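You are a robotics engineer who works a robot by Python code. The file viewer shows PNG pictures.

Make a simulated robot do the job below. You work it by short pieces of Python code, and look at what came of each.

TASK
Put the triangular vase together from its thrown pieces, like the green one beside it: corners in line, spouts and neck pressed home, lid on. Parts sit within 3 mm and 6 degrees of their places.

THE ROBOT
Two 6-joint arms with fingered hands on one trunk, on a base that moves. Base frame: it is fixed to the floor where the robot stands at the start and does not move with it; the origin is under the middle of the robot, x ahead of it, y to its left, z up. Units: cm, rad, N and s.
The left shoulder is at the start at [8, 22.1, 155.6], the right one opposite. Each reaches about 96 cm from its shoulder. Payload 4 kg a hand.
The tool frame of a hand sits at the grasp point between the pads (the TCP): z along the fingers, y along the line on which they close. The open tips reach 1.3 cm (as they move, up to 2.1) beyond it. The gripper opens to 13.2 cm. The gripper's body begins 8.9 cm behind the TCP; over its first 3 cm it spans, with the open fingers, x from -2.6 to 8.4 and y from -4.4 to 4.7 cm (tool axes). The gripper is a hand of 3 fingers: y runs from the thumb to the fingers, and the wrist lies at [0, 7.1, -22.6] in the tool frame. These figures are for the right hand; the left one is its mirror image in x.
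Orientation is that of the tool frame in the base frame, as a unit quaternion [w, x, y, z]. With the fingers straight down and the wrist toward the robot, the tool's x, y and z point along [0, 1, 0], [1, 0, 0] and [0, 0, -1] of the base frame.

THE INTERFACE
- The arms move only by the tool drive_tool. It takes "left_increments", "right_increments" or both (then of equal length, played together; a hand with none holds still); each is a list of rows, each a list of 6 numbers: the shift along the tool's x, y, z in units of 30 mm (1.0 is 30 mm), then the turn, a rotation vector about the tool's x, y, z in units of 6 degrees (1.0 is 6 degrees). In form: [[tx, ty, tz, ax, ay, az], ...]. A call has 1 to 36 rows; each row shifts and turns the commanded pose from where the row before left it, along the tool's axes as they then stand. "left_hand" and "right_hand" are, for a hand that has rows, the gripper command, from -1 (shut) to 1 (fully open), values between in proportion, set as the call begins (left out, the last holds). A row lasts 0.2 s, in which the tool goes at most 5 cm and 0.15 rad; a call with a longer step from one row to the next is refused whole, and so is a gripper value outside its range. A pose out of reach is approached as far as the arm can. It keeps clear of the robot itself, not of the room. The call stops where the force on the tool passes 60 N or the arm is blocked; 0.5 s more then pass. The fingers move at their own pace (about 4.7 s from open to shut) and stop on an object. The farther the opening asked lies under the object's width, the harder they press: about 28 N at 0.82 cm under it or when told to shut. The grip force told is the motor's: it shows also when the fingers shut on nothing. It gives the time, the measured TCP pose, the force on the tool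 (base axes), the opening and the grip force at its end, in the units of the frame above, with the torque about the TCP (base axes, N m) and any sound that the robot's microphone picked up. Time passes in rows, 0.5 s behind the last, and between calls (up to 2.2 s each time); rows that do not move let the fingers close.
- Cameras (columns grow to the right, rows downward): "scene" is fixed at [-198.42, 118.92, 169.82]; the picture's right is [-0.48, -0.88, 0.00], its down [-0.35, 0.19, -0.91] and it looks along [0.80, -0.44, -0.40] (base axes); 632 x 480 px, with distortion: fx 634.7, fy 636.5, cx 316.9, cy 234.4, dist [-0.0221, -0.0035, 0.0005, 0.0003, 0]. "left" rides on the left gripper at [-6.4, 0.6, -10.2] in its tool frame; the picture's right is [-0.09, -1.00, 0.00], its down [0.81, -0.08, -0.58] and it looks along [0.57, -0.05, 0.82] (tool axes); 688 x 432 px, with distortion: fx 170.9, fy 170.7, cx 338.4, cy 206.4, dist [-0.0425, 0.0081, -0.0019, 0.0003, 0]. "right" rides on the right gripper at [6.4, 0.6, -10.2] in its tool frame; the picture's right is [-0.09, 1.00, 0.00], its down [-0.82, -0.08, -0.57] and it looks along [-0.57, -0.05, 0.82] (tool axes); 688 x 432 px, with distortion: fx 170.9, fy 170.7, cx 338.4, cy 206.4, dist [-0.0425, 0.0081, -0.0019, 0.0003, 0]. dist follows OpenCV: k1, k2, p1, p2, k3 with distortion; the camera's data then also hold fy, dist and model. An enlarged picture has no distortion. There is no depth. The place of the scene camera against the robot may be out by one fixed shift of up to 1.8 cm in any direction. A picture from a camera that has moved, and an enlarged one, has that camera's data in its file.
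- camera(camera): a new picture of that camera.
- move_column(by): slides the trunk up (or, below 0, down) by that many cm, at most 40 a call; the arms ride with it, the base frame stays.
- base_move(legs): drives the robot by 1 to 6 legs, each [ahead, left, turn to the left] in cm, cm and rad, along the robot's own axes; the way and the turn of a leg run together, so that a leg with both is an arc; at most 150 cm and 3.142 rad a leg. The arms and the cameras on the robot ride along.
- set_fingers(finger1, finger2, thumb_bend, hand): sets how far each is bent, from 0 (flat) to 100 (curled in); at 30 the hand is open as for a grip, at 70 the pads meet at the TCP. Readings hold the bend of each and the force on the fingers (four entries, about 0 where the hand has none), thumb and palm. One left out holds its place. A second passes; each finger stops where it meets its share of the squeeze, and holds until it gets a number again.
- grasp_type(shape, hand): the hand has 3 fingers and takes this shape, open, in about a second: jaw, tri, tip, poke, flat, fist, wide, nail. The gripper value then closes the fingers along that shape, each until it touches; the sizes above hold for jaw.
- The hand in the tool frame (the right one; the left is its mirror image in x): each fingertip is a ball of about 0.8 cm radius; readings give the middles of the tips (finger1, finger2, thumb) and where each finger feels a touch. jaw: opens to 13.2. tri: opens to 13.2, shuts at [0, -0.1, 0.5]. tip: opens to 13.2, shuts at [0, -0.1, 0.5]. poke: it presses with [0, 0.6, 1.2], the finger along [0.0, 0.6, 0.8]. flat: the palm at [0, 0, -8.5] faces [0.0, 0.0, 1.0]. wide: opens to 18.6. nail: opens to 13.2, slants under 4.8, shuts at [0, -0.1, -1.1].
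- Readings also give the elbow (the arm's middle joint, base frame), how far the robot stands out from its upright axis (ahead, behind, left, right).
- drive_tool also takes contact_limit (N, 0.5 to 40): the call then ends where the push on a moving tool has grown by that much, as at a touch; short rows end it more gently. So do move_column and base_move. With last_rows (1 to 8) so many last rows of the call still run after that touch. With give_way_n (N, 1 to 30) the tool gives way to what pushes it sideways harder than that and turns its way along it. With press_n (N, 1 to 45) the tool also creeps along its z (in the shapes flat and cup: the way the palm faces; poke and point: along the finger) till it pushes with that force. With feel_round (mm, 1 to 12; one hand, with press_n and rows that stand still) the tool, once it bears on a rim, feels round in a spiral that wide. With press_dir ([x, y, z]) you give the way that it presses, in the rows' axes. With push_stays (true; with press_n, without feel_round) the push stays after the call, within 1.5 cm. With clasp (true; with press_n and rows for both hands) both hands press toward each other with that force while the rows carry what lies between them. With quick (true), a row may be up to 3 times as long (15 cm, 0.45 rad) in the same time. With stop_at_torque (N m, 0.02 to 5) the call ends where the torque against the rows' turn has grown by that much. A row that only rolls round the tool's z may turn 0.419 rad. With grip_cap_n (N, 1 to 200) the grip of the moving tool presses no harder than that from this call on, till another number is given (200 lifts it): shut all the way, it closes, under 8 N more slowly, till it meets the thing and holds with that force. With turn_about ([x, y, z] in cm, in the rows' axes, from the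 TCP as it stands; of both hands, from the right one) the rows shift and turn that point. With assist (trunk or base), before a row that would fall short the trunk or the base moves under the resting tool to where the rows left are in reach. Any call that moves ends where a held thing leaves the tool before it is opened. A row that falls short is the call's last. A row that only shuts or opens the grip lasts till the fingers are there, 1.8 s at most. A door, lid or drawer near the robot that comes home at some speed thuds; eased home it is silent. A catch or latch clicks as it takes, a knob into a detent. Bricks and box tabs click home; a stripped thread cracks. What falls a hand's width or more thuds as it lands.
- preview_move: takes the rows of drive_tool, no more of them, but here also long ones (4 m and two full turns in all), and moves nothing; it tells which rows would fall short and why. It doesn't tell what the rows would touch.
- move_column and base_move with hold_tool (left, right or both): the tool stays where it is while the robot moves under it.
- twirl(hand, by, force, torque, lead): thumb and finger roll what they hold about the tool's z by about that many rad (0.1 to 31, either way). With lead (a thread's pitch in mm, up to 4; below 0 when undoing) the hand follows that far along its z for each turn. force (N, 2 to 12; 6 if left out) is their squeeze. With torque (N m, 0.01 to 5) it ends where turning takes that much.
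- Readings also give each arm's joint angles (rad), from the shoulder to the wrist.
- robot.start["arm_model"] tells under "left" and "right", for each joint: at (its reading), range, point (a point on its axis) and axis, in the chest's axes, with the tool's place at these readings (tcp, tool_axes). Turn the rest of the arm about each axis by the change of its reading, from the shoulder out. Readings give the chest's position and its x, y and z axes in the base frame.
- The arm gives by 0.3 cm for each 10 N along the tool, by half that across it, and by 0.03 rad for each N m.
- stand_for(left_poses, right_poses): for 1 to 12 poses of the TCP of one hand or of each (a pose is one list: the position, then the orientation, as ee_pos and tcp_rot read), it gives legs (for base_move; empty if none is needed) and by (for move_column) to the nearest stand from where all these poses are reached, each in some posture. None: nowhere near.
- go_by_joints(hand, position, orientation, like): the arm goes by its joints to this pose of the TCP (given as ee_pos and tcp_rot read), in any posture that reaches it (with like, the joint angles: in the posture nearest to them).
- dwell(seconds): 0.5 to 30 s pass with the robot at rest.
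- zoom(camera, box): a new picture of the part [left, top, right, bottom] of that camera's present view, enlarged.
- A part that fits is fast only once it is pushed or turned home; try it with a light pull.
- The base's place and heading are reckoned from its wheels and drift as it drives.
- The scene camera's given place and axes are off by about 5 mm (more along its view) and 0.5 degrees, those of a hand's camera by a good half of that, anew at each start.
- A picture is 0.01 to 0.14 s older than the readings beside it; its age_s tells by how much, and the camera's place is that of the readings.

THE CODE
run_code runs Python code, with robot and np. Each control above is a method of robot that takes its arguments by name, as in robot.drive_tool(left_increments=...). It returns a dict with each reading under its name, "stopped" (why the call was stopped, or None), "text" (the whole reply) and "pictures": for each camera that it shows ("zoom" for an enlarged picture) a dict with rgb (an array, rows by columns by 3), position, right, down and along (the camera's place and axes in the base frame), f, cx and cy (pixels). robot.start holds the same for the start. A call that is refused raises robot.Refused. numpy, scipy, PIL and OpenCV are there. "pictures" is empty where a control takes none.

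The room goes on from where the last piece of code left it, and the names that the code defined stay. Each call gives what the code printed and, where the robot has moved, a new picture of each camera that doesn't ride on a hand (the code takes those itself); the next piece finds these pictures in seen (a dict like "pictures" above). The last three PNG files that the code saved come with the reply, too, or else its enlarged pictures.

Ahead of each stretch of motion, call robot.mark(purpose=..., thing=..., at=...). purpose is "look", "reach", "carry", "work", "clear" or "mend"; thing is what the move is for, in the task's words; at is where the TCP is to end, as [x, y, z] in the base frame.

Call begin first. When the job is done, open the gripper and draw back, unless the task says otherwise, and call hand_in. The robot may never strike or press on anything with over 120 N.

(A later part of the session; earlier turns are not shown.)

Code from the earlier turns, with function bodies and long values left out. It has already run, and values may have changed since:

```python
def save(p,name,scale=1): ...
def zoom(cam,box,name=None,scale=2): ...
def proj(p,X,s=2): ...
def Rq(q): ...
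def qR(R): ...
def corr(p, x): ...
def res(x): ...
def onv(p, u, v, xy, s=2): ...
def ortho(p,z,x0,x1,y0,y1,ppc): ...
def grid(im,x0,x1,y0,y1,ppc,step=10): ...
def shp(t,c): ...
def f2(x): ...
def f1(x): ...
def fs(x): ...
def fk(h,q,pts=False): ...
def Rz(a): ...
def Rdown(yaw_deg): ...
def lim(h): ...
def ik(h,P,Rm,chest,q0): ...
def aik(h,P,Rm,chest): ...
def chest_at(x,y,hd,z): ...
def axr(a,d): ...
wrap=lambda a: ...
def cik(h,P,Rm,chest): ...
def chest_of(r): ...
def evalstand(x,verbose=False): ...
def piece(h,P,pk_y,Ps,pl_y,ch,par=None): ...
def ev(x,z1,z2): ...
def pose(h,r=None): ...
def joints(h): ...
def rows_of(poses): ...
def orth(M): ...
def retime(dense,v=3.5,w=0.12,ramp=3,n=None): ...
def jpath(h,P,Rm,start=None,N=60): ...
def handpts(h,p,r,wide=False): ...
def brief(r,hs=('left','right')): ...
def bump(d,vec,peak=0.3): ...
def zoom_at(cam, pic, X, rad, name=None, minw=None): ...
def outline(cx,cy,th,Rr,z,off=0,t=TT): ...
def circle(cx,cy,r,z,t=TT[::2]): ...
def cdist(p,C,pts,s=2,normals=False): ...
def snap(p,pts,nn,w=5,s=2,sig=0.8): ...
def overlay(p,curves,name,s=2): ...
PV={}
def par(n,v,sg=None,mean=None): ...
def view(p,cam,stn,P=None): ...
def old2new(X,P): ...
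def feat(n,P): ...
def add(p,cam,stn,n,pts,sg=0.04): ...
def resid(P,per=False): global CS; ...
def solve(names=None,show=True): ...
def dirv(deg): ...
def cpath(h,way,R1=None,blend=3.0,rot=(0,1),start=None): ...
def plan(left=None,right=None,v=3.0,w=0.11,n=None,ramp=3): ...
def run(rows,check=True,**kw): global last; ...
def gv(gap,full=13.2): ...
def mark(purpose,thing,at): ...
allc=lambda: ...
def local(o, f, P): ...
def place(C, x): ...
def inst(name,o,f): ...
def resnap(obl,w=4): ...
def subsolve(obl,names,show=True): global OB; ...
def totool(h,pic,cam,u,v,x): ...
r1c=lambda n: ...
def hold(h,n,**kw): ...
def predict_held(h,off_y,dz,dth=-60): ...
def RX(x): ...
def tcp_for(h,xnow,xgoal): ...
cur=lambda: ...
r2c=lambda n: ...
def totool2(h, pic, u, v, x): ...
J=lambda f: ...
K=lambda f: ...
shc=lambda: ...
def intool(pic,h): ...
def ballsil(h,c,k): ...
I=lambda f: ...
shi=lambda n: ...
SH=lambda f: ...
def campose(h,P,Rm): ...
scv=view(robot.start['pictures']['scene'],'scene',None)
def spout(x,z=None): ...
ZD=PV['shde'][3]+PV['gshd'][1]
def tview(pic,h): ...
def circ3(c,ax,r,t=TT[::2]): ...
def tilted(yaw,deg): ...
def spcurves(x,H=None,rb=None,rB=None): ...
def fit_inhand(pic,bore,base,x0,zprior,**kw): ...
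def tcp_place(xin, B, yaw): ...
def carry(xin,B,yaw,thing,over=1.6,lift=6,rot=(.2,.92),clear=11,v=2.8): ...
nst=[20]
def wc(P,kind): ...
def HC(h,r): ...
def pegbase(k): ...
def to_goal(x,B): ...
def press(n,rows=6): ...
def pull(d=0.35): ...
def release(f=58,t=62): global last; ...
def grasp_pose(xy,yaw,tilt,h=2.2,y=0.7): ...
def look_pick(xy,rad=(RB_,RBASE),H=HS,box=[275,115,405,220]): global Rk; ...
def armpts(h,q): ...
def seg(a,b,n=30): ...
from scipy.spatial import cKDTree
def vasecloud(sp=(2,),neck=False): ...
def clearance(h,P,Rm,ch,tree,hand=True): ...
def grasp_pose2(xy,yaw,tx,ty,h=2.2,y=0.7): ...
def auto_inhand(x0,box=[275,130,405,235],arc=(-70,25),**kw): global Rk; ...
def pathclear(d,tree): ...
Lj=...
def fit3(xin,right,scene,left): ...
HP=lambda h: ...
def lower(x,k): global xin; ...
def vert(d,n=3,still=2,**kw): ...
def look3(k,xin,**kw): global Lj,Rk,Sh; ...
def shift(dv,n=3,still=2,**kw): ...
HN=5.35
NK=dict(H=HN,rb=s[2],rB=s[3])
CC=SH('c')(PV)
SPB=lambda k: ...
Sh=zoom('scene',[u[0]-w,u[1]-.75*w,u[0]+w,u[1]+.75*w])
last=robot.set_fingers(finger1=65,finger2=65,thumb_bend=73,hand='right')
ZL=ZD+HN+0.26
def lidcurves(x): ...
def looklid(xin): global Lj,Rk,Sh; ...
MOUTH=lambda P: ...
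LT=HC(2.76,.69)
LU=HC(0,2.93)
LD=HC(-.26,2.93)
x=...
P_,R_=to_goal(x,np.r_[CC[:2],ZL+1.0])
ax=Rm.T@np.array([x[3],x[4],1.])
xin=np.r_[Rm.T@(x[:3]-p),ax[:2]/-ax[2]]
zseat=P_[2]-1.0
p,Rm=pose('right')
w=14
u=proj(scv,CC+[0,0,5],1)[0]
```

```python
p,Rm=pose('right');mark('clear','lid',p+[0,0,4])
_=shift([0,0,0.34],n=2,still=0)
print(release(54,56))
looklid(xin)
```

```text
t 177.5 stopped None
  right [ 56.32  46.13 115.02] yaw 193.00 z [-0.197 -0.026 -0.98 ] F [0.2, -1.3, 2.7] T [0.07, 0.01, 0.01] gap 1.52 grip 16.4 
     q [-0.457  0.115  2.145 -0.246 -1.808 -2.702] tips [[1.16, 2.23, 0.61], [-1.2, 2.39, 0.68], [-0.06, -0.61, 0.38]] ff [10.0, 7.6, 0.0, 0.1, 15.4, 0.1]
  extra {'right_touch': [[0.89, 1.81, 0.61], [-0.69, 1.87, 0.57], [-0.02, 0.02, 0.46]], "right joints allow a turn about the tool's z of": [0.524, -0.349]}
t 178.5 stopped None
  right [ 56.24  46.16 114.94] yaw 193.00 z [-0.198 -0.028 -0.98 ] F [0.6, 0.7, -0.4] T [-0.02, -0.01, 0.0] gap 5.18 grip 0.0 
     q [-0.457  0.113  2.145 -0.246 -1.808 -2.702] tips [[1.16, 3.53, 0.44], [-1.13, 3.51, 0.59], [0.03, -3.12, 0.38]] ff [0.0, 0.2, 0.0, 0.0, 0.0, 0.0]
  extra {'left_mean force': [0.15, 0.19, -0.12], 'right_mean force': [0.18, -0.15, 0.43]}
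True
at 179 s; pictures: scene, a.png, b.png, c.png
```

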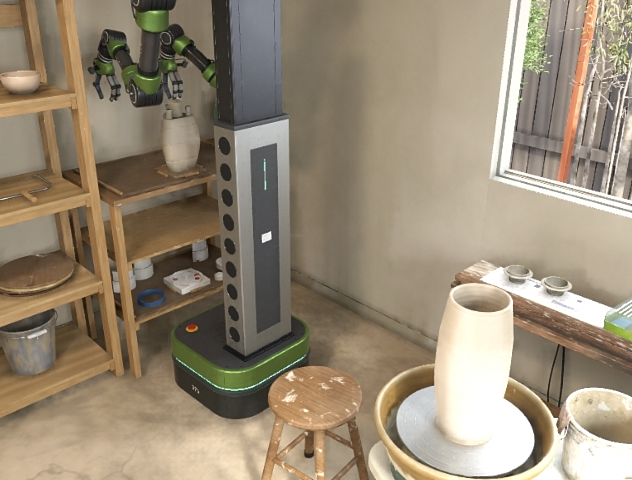

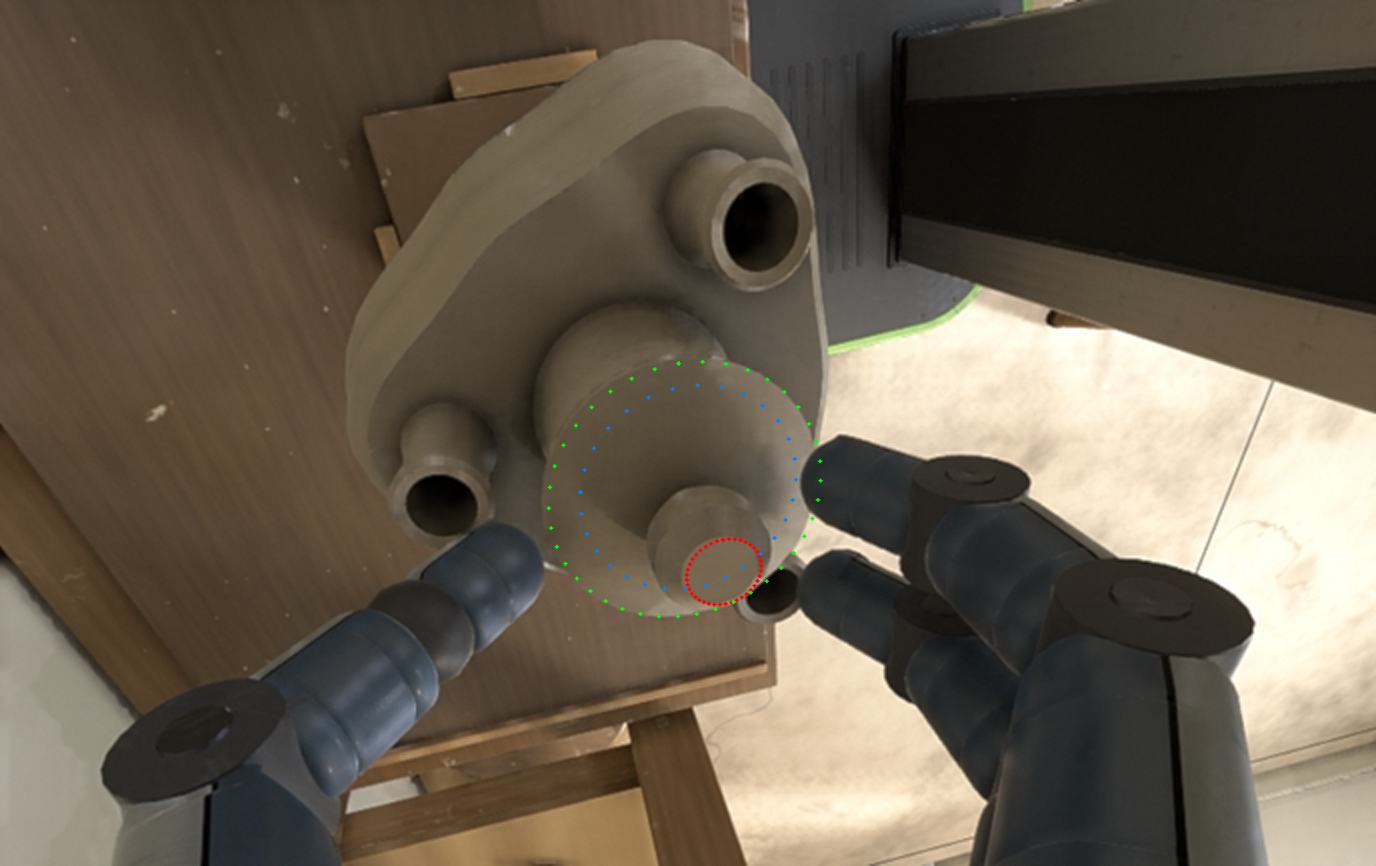

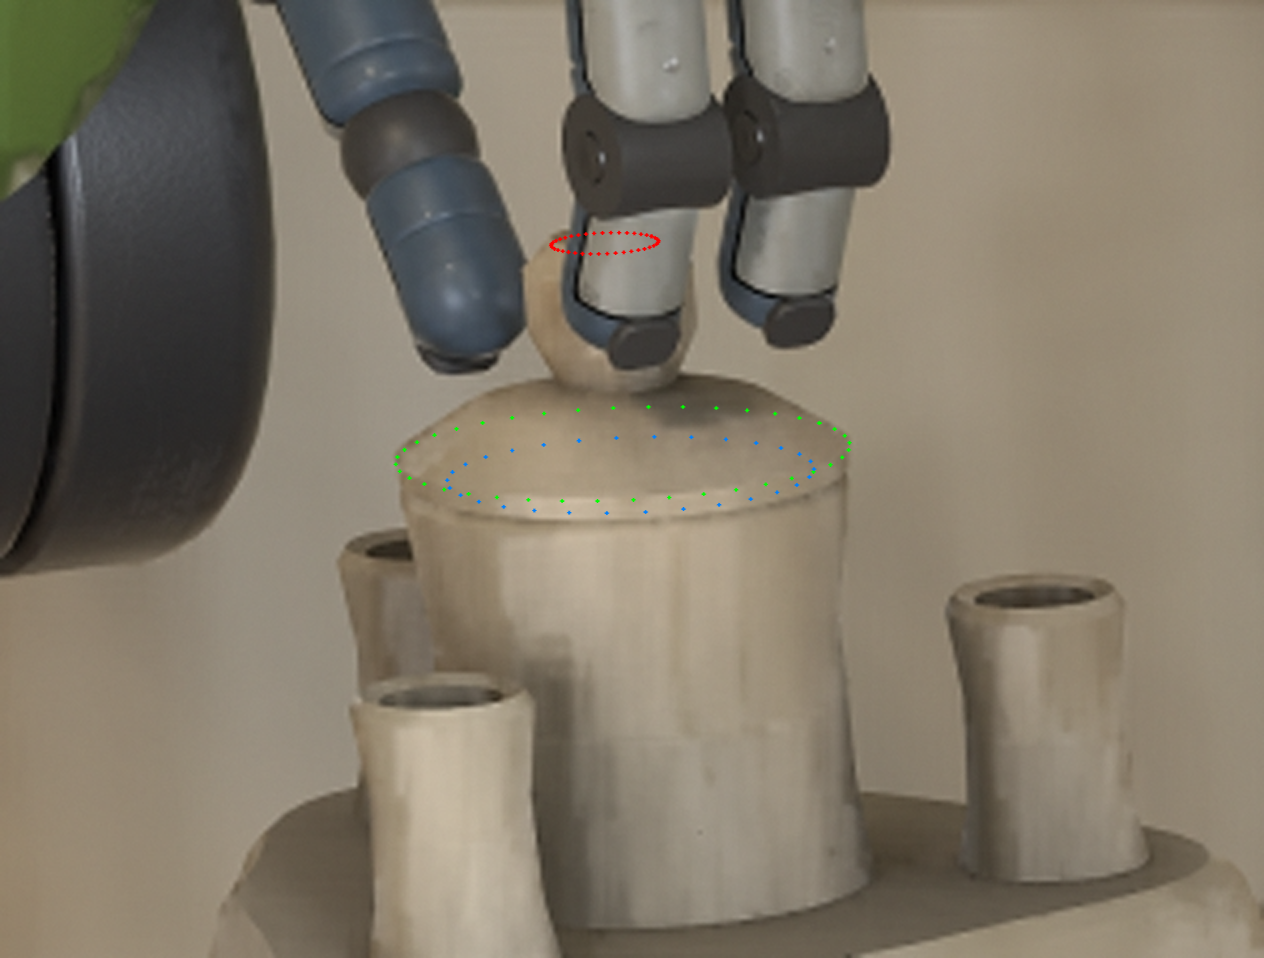

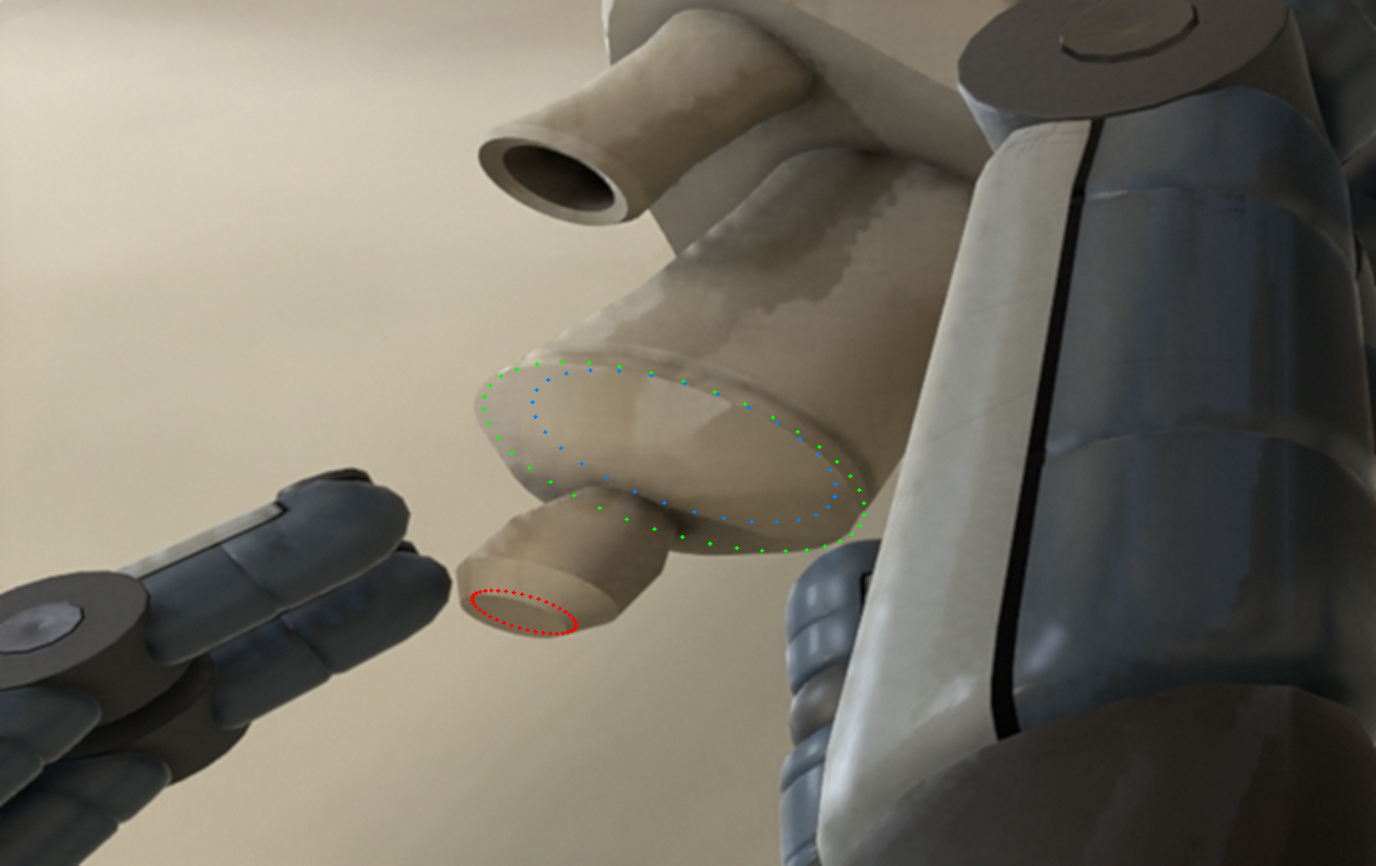

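```python
p,Rm=pose('right');ch=chest_of(last)
E=np.array([60,25,119.]);RE=Rdown(172)
d=cpath('right',[p+[0,0,5],E],RE,blend=2.5,rot=(.15,.9))
KN=cKDTree(np.vstack([circle(*CC[:2],1.1,ZL+h)[::4] for h in (1.5,2,2.4,2.8)]+[circle(*CC[:2],2.95,ZL)[::3]]))
tips=np.array([[1.2,3.5,.5],[-1.2,3.5,.5],[0,-3.1,.4]])
print(min(KN.query(tips@R.T+P)[0].min() for P,R in d))
rows=plan(right=d,v=2.6,w=.09)
mark('clear','vase',E)
run(rows,right_hand=gv(10,18.6))
u=proj(scv,np.r_[CC[:2],99.5],1)[0];w=58
Sf=zoom('scene',[u[0]-w,u[1]-.76*w,u[0]+w,u[1]+.76*w],'b.png')
Rf=robot.camera(camera='right')['pictures']['right'];save(Rf,'a.png',2)
Lf=robot.camera(camera='left')['pictures']['left'];save(Lf,'c.png',2)
```

```text
1.3196354472810976
right 13 rows; min margin 0.07 max joint step 0.07
t 181.6 stopped None
  right [ 60.02  24.96 118.99] yaw 171.97 z [ 0.     0.003 -1.   ] F [-0.2, 1.2, 0.0] T [0.01, -0.01, -0.02] gap 9.92 grip 0.0 
     q [ 0.068 -0.087  2.491 -0.246 -1.737 -2.878] tips [[1.24, 5.64, 0.57], [-1.15, 5.77, 0.48], [-0.07, -5.8, 0.37]] ff [0.0, 0.0, 0.0, 0.0, 0.1, 0.0]
  extra {"right joints allow a turn about the tool's z of": [0.698, 0.0]}
at 182 s; pictures: scene, b.png, a.png, c.png
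```

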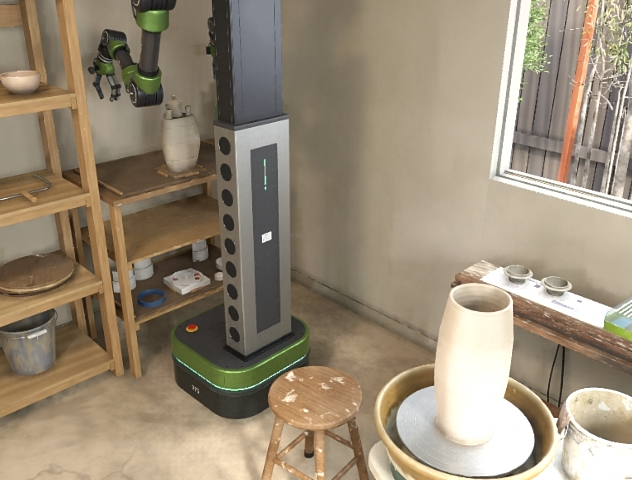

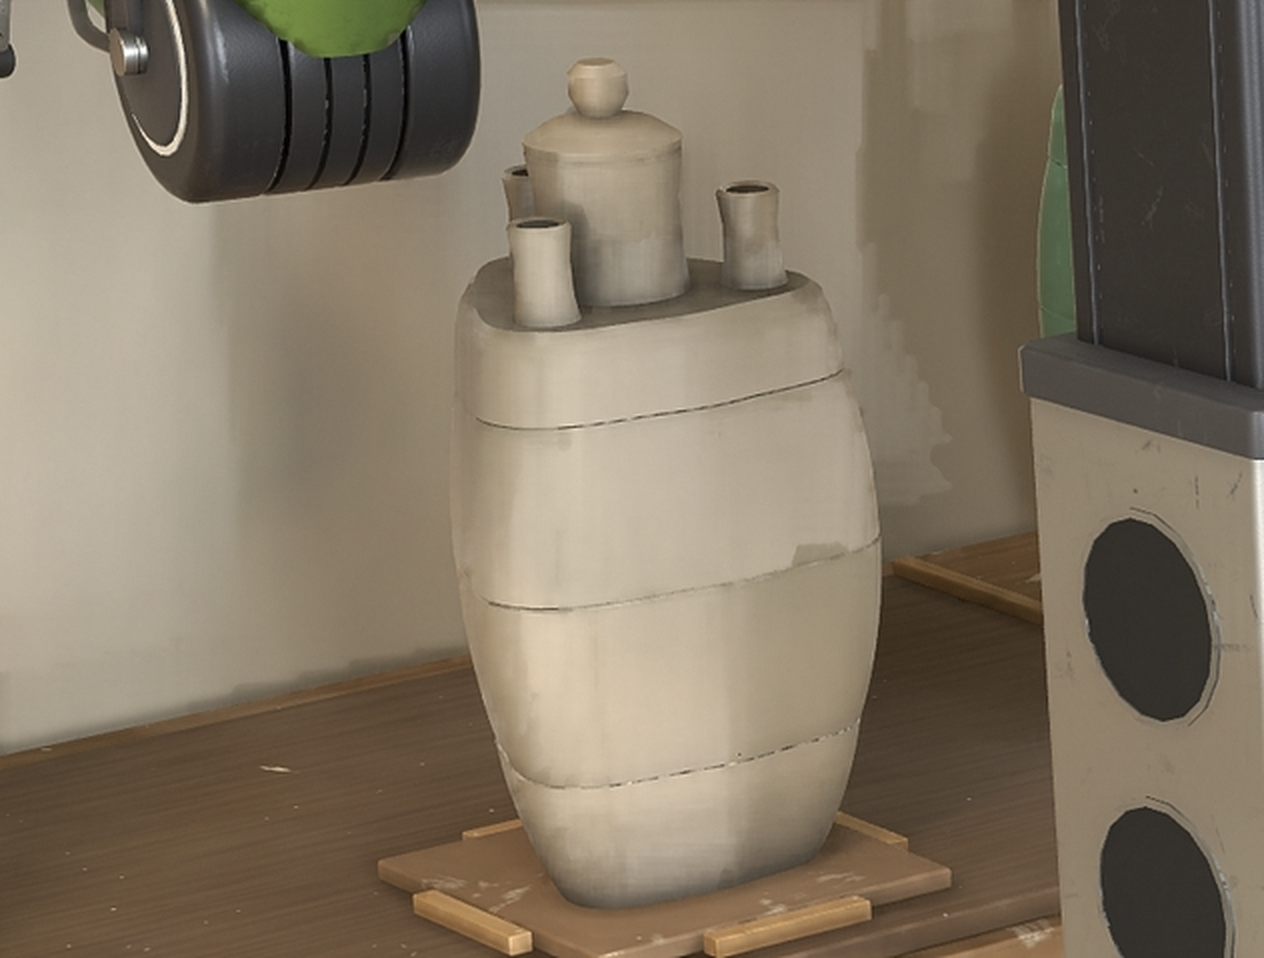

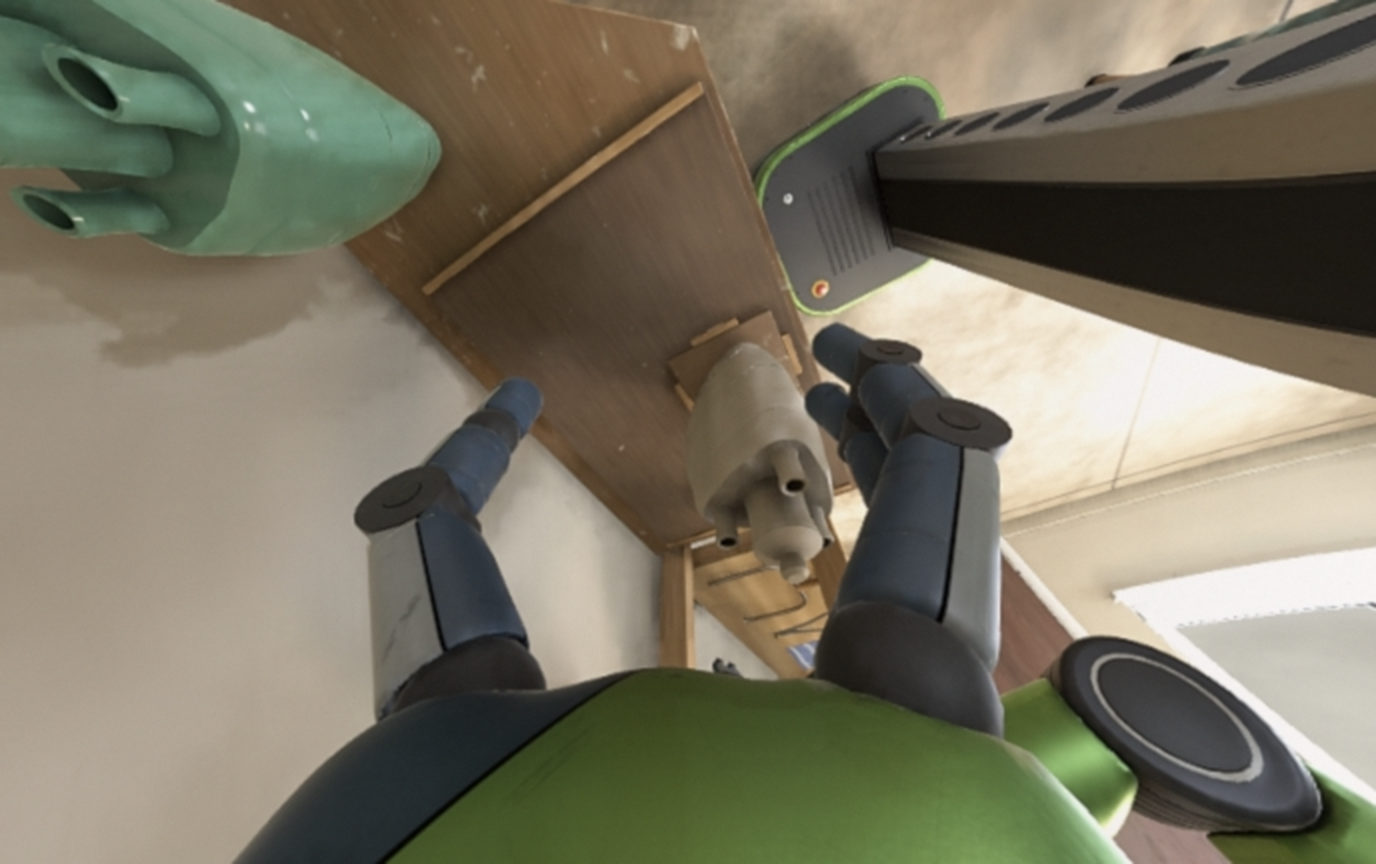

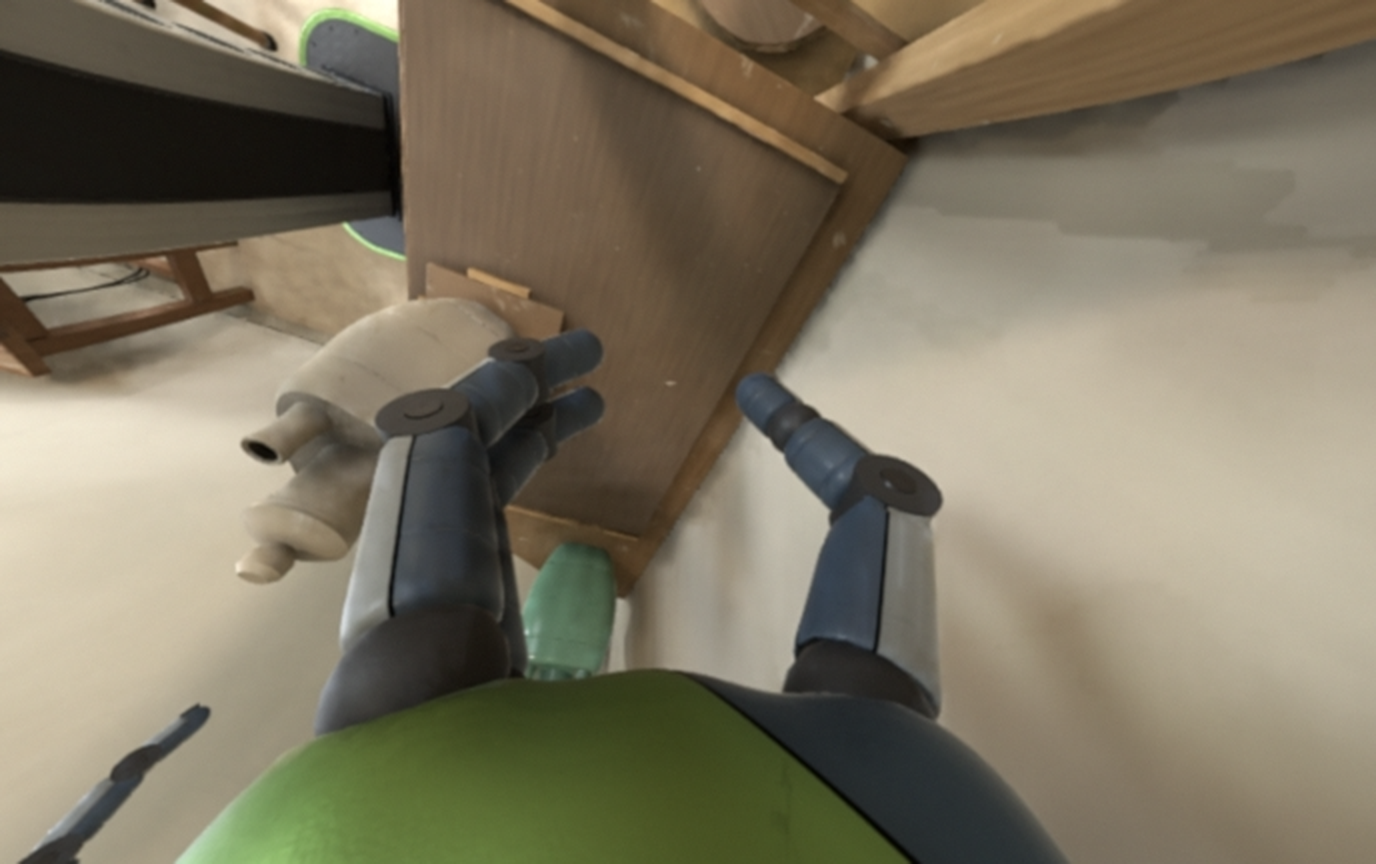

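```python
_=zoom('right',[280,160,480,300],'a.png')
_=zoom('left',[100,140,300,300],'c.png')
u=proj(scv,np.r_[CC[:2],109.5],1)[0];w=28
Sg=zoom('scene',[u[0]-w,u[1]-.76*w,u[0]+w,u[1]+.76*w])
overlay(view(Sg,'scene','n36'),[circle(*CC[:2],2.93,ZL)[::4],circle(*CC[:2],.69,ZL+2.76)[::6],np.vstack([SPB(k)(PV)[::6] for k in range(3)]),SH('top')(PV)[::2],circle(*CC[:2],NK['rB'],ZD)[::4]],'b.png')
for k in PV:
    if k.startswith(('foot','ring','shd')): print(k,PV[k][:4],(np.degrees(PV[k][2])%120 if len(PV[k])>2 else ''))
```

```text
foot [55.122 45.946  2.37 ] 15.774663532969981
ring1 [71.952 66.738  3.096] 57.364926334238305
ring2 [62.152 25.639  3.006] 52.24763617410048
shd [48.9   65.403  3.156] 60.836864086050014
ring1b [67.72  71.714  3.065] 55.586273522633405
ring1c [54.68  45.95   2.363 92.017] 15.413180415953406
ring1d [-40.263 129.885  47.537  -1.038] 83.6914218070956
ring1e [55.001 45.925  2.364 89.722] 15.42684753224745
ring2c [55.144 45.982  2.358 98.987] 15.102652233575554
ring2b [62.77  25.396  3.096] 57.412331296029635
ring2e [55.049 45.874  2.365 96.927] 15.515583160984335
shdc [ 54.985  45.717   2.369 105.34 ] 15.710909799622527
shde [ 54.886  45.975   2.358 103.572] 15.121414526975798
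at 182 s; pictures: a.png, c.png, b.png
```

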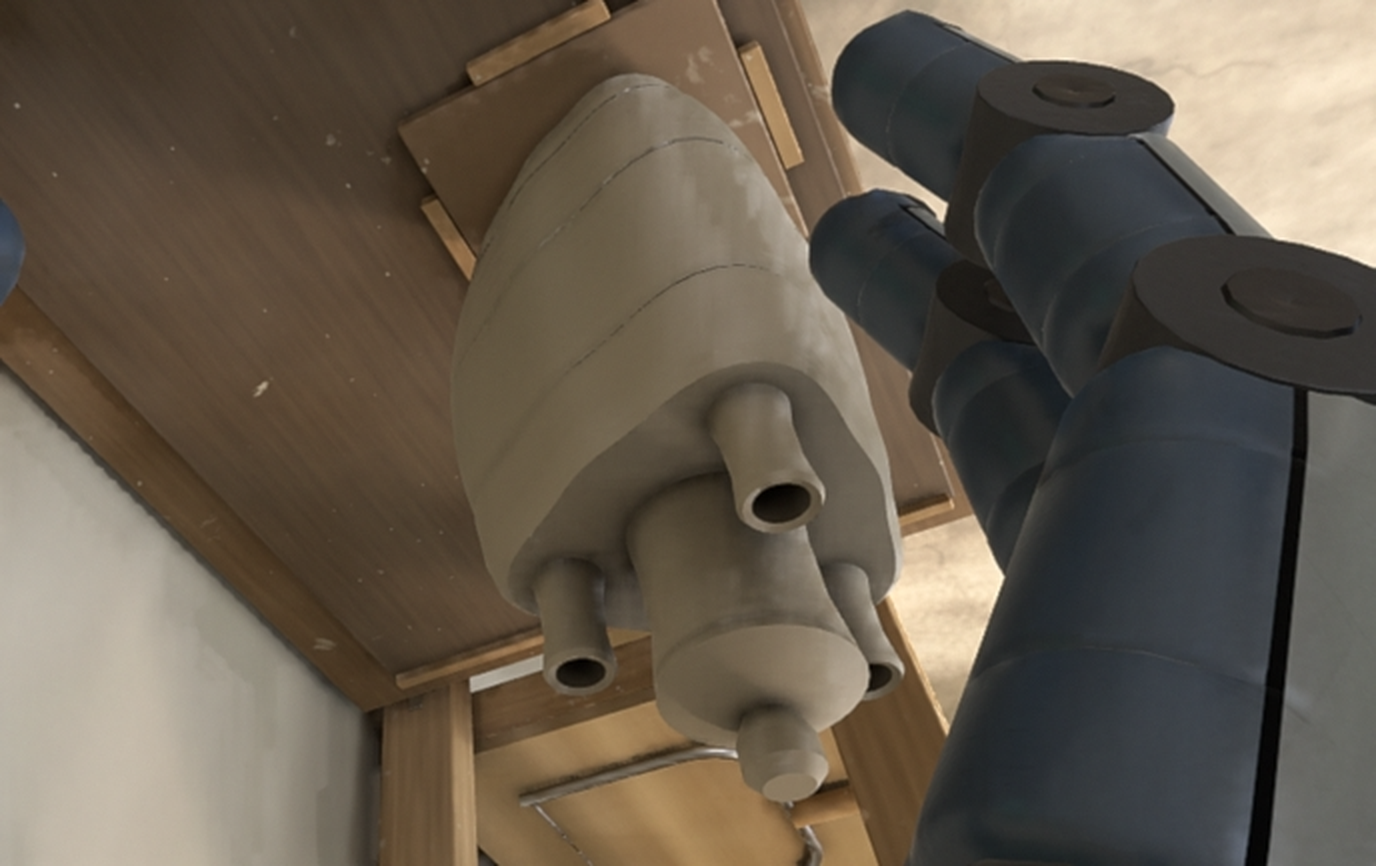

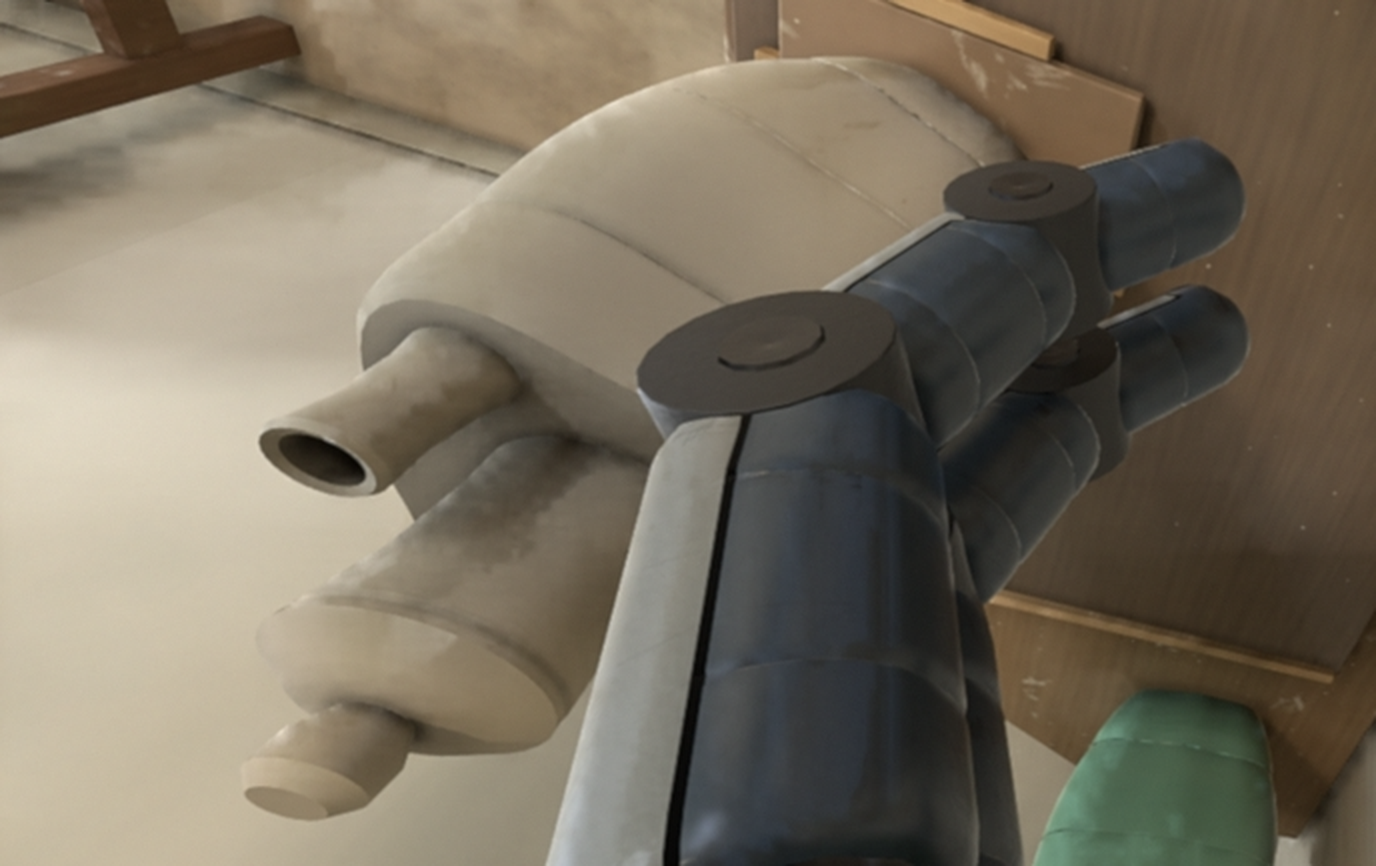

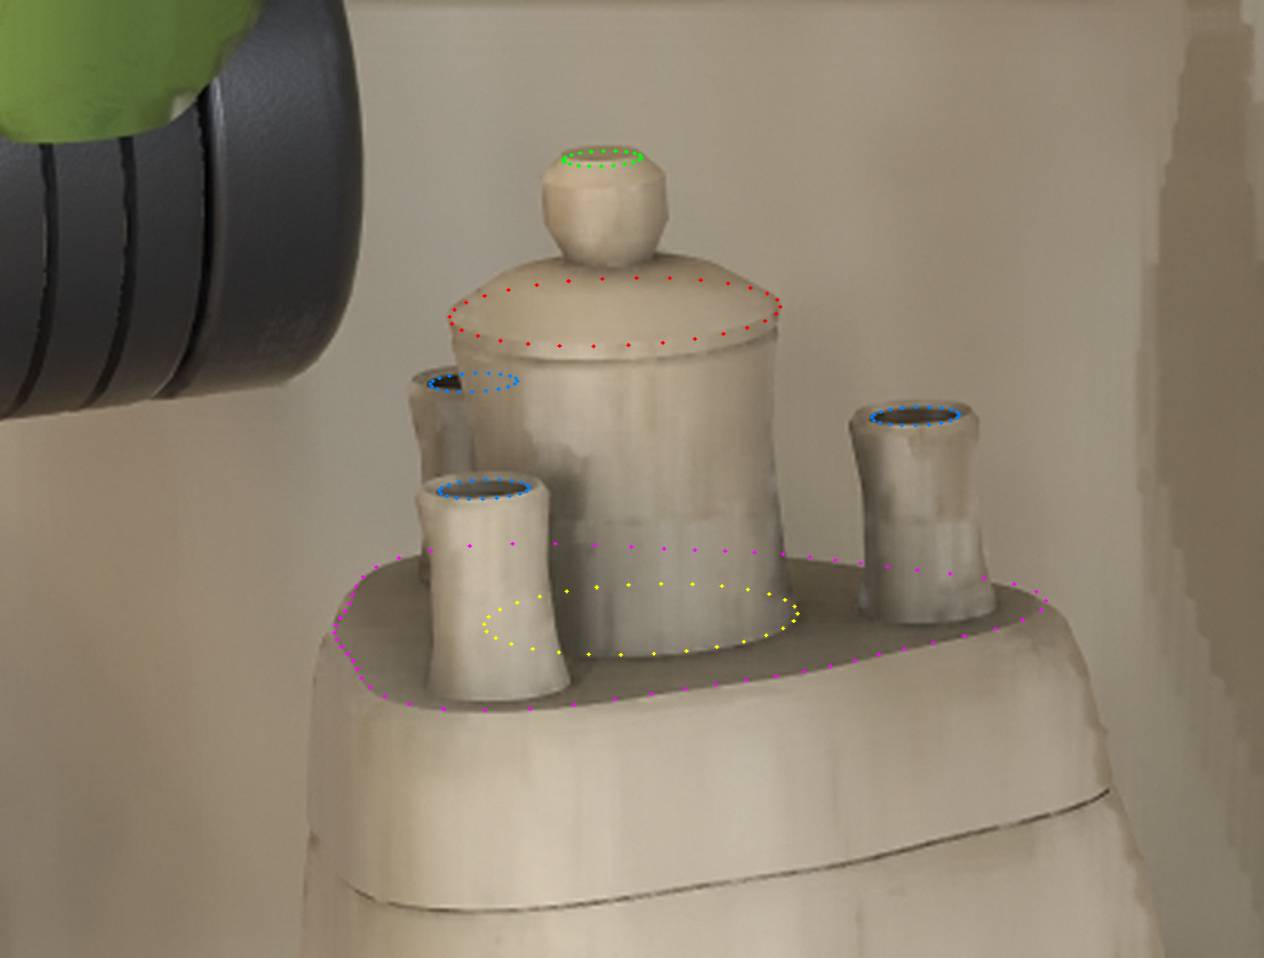

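Request:
hand_in()

```text
Handed in.
```

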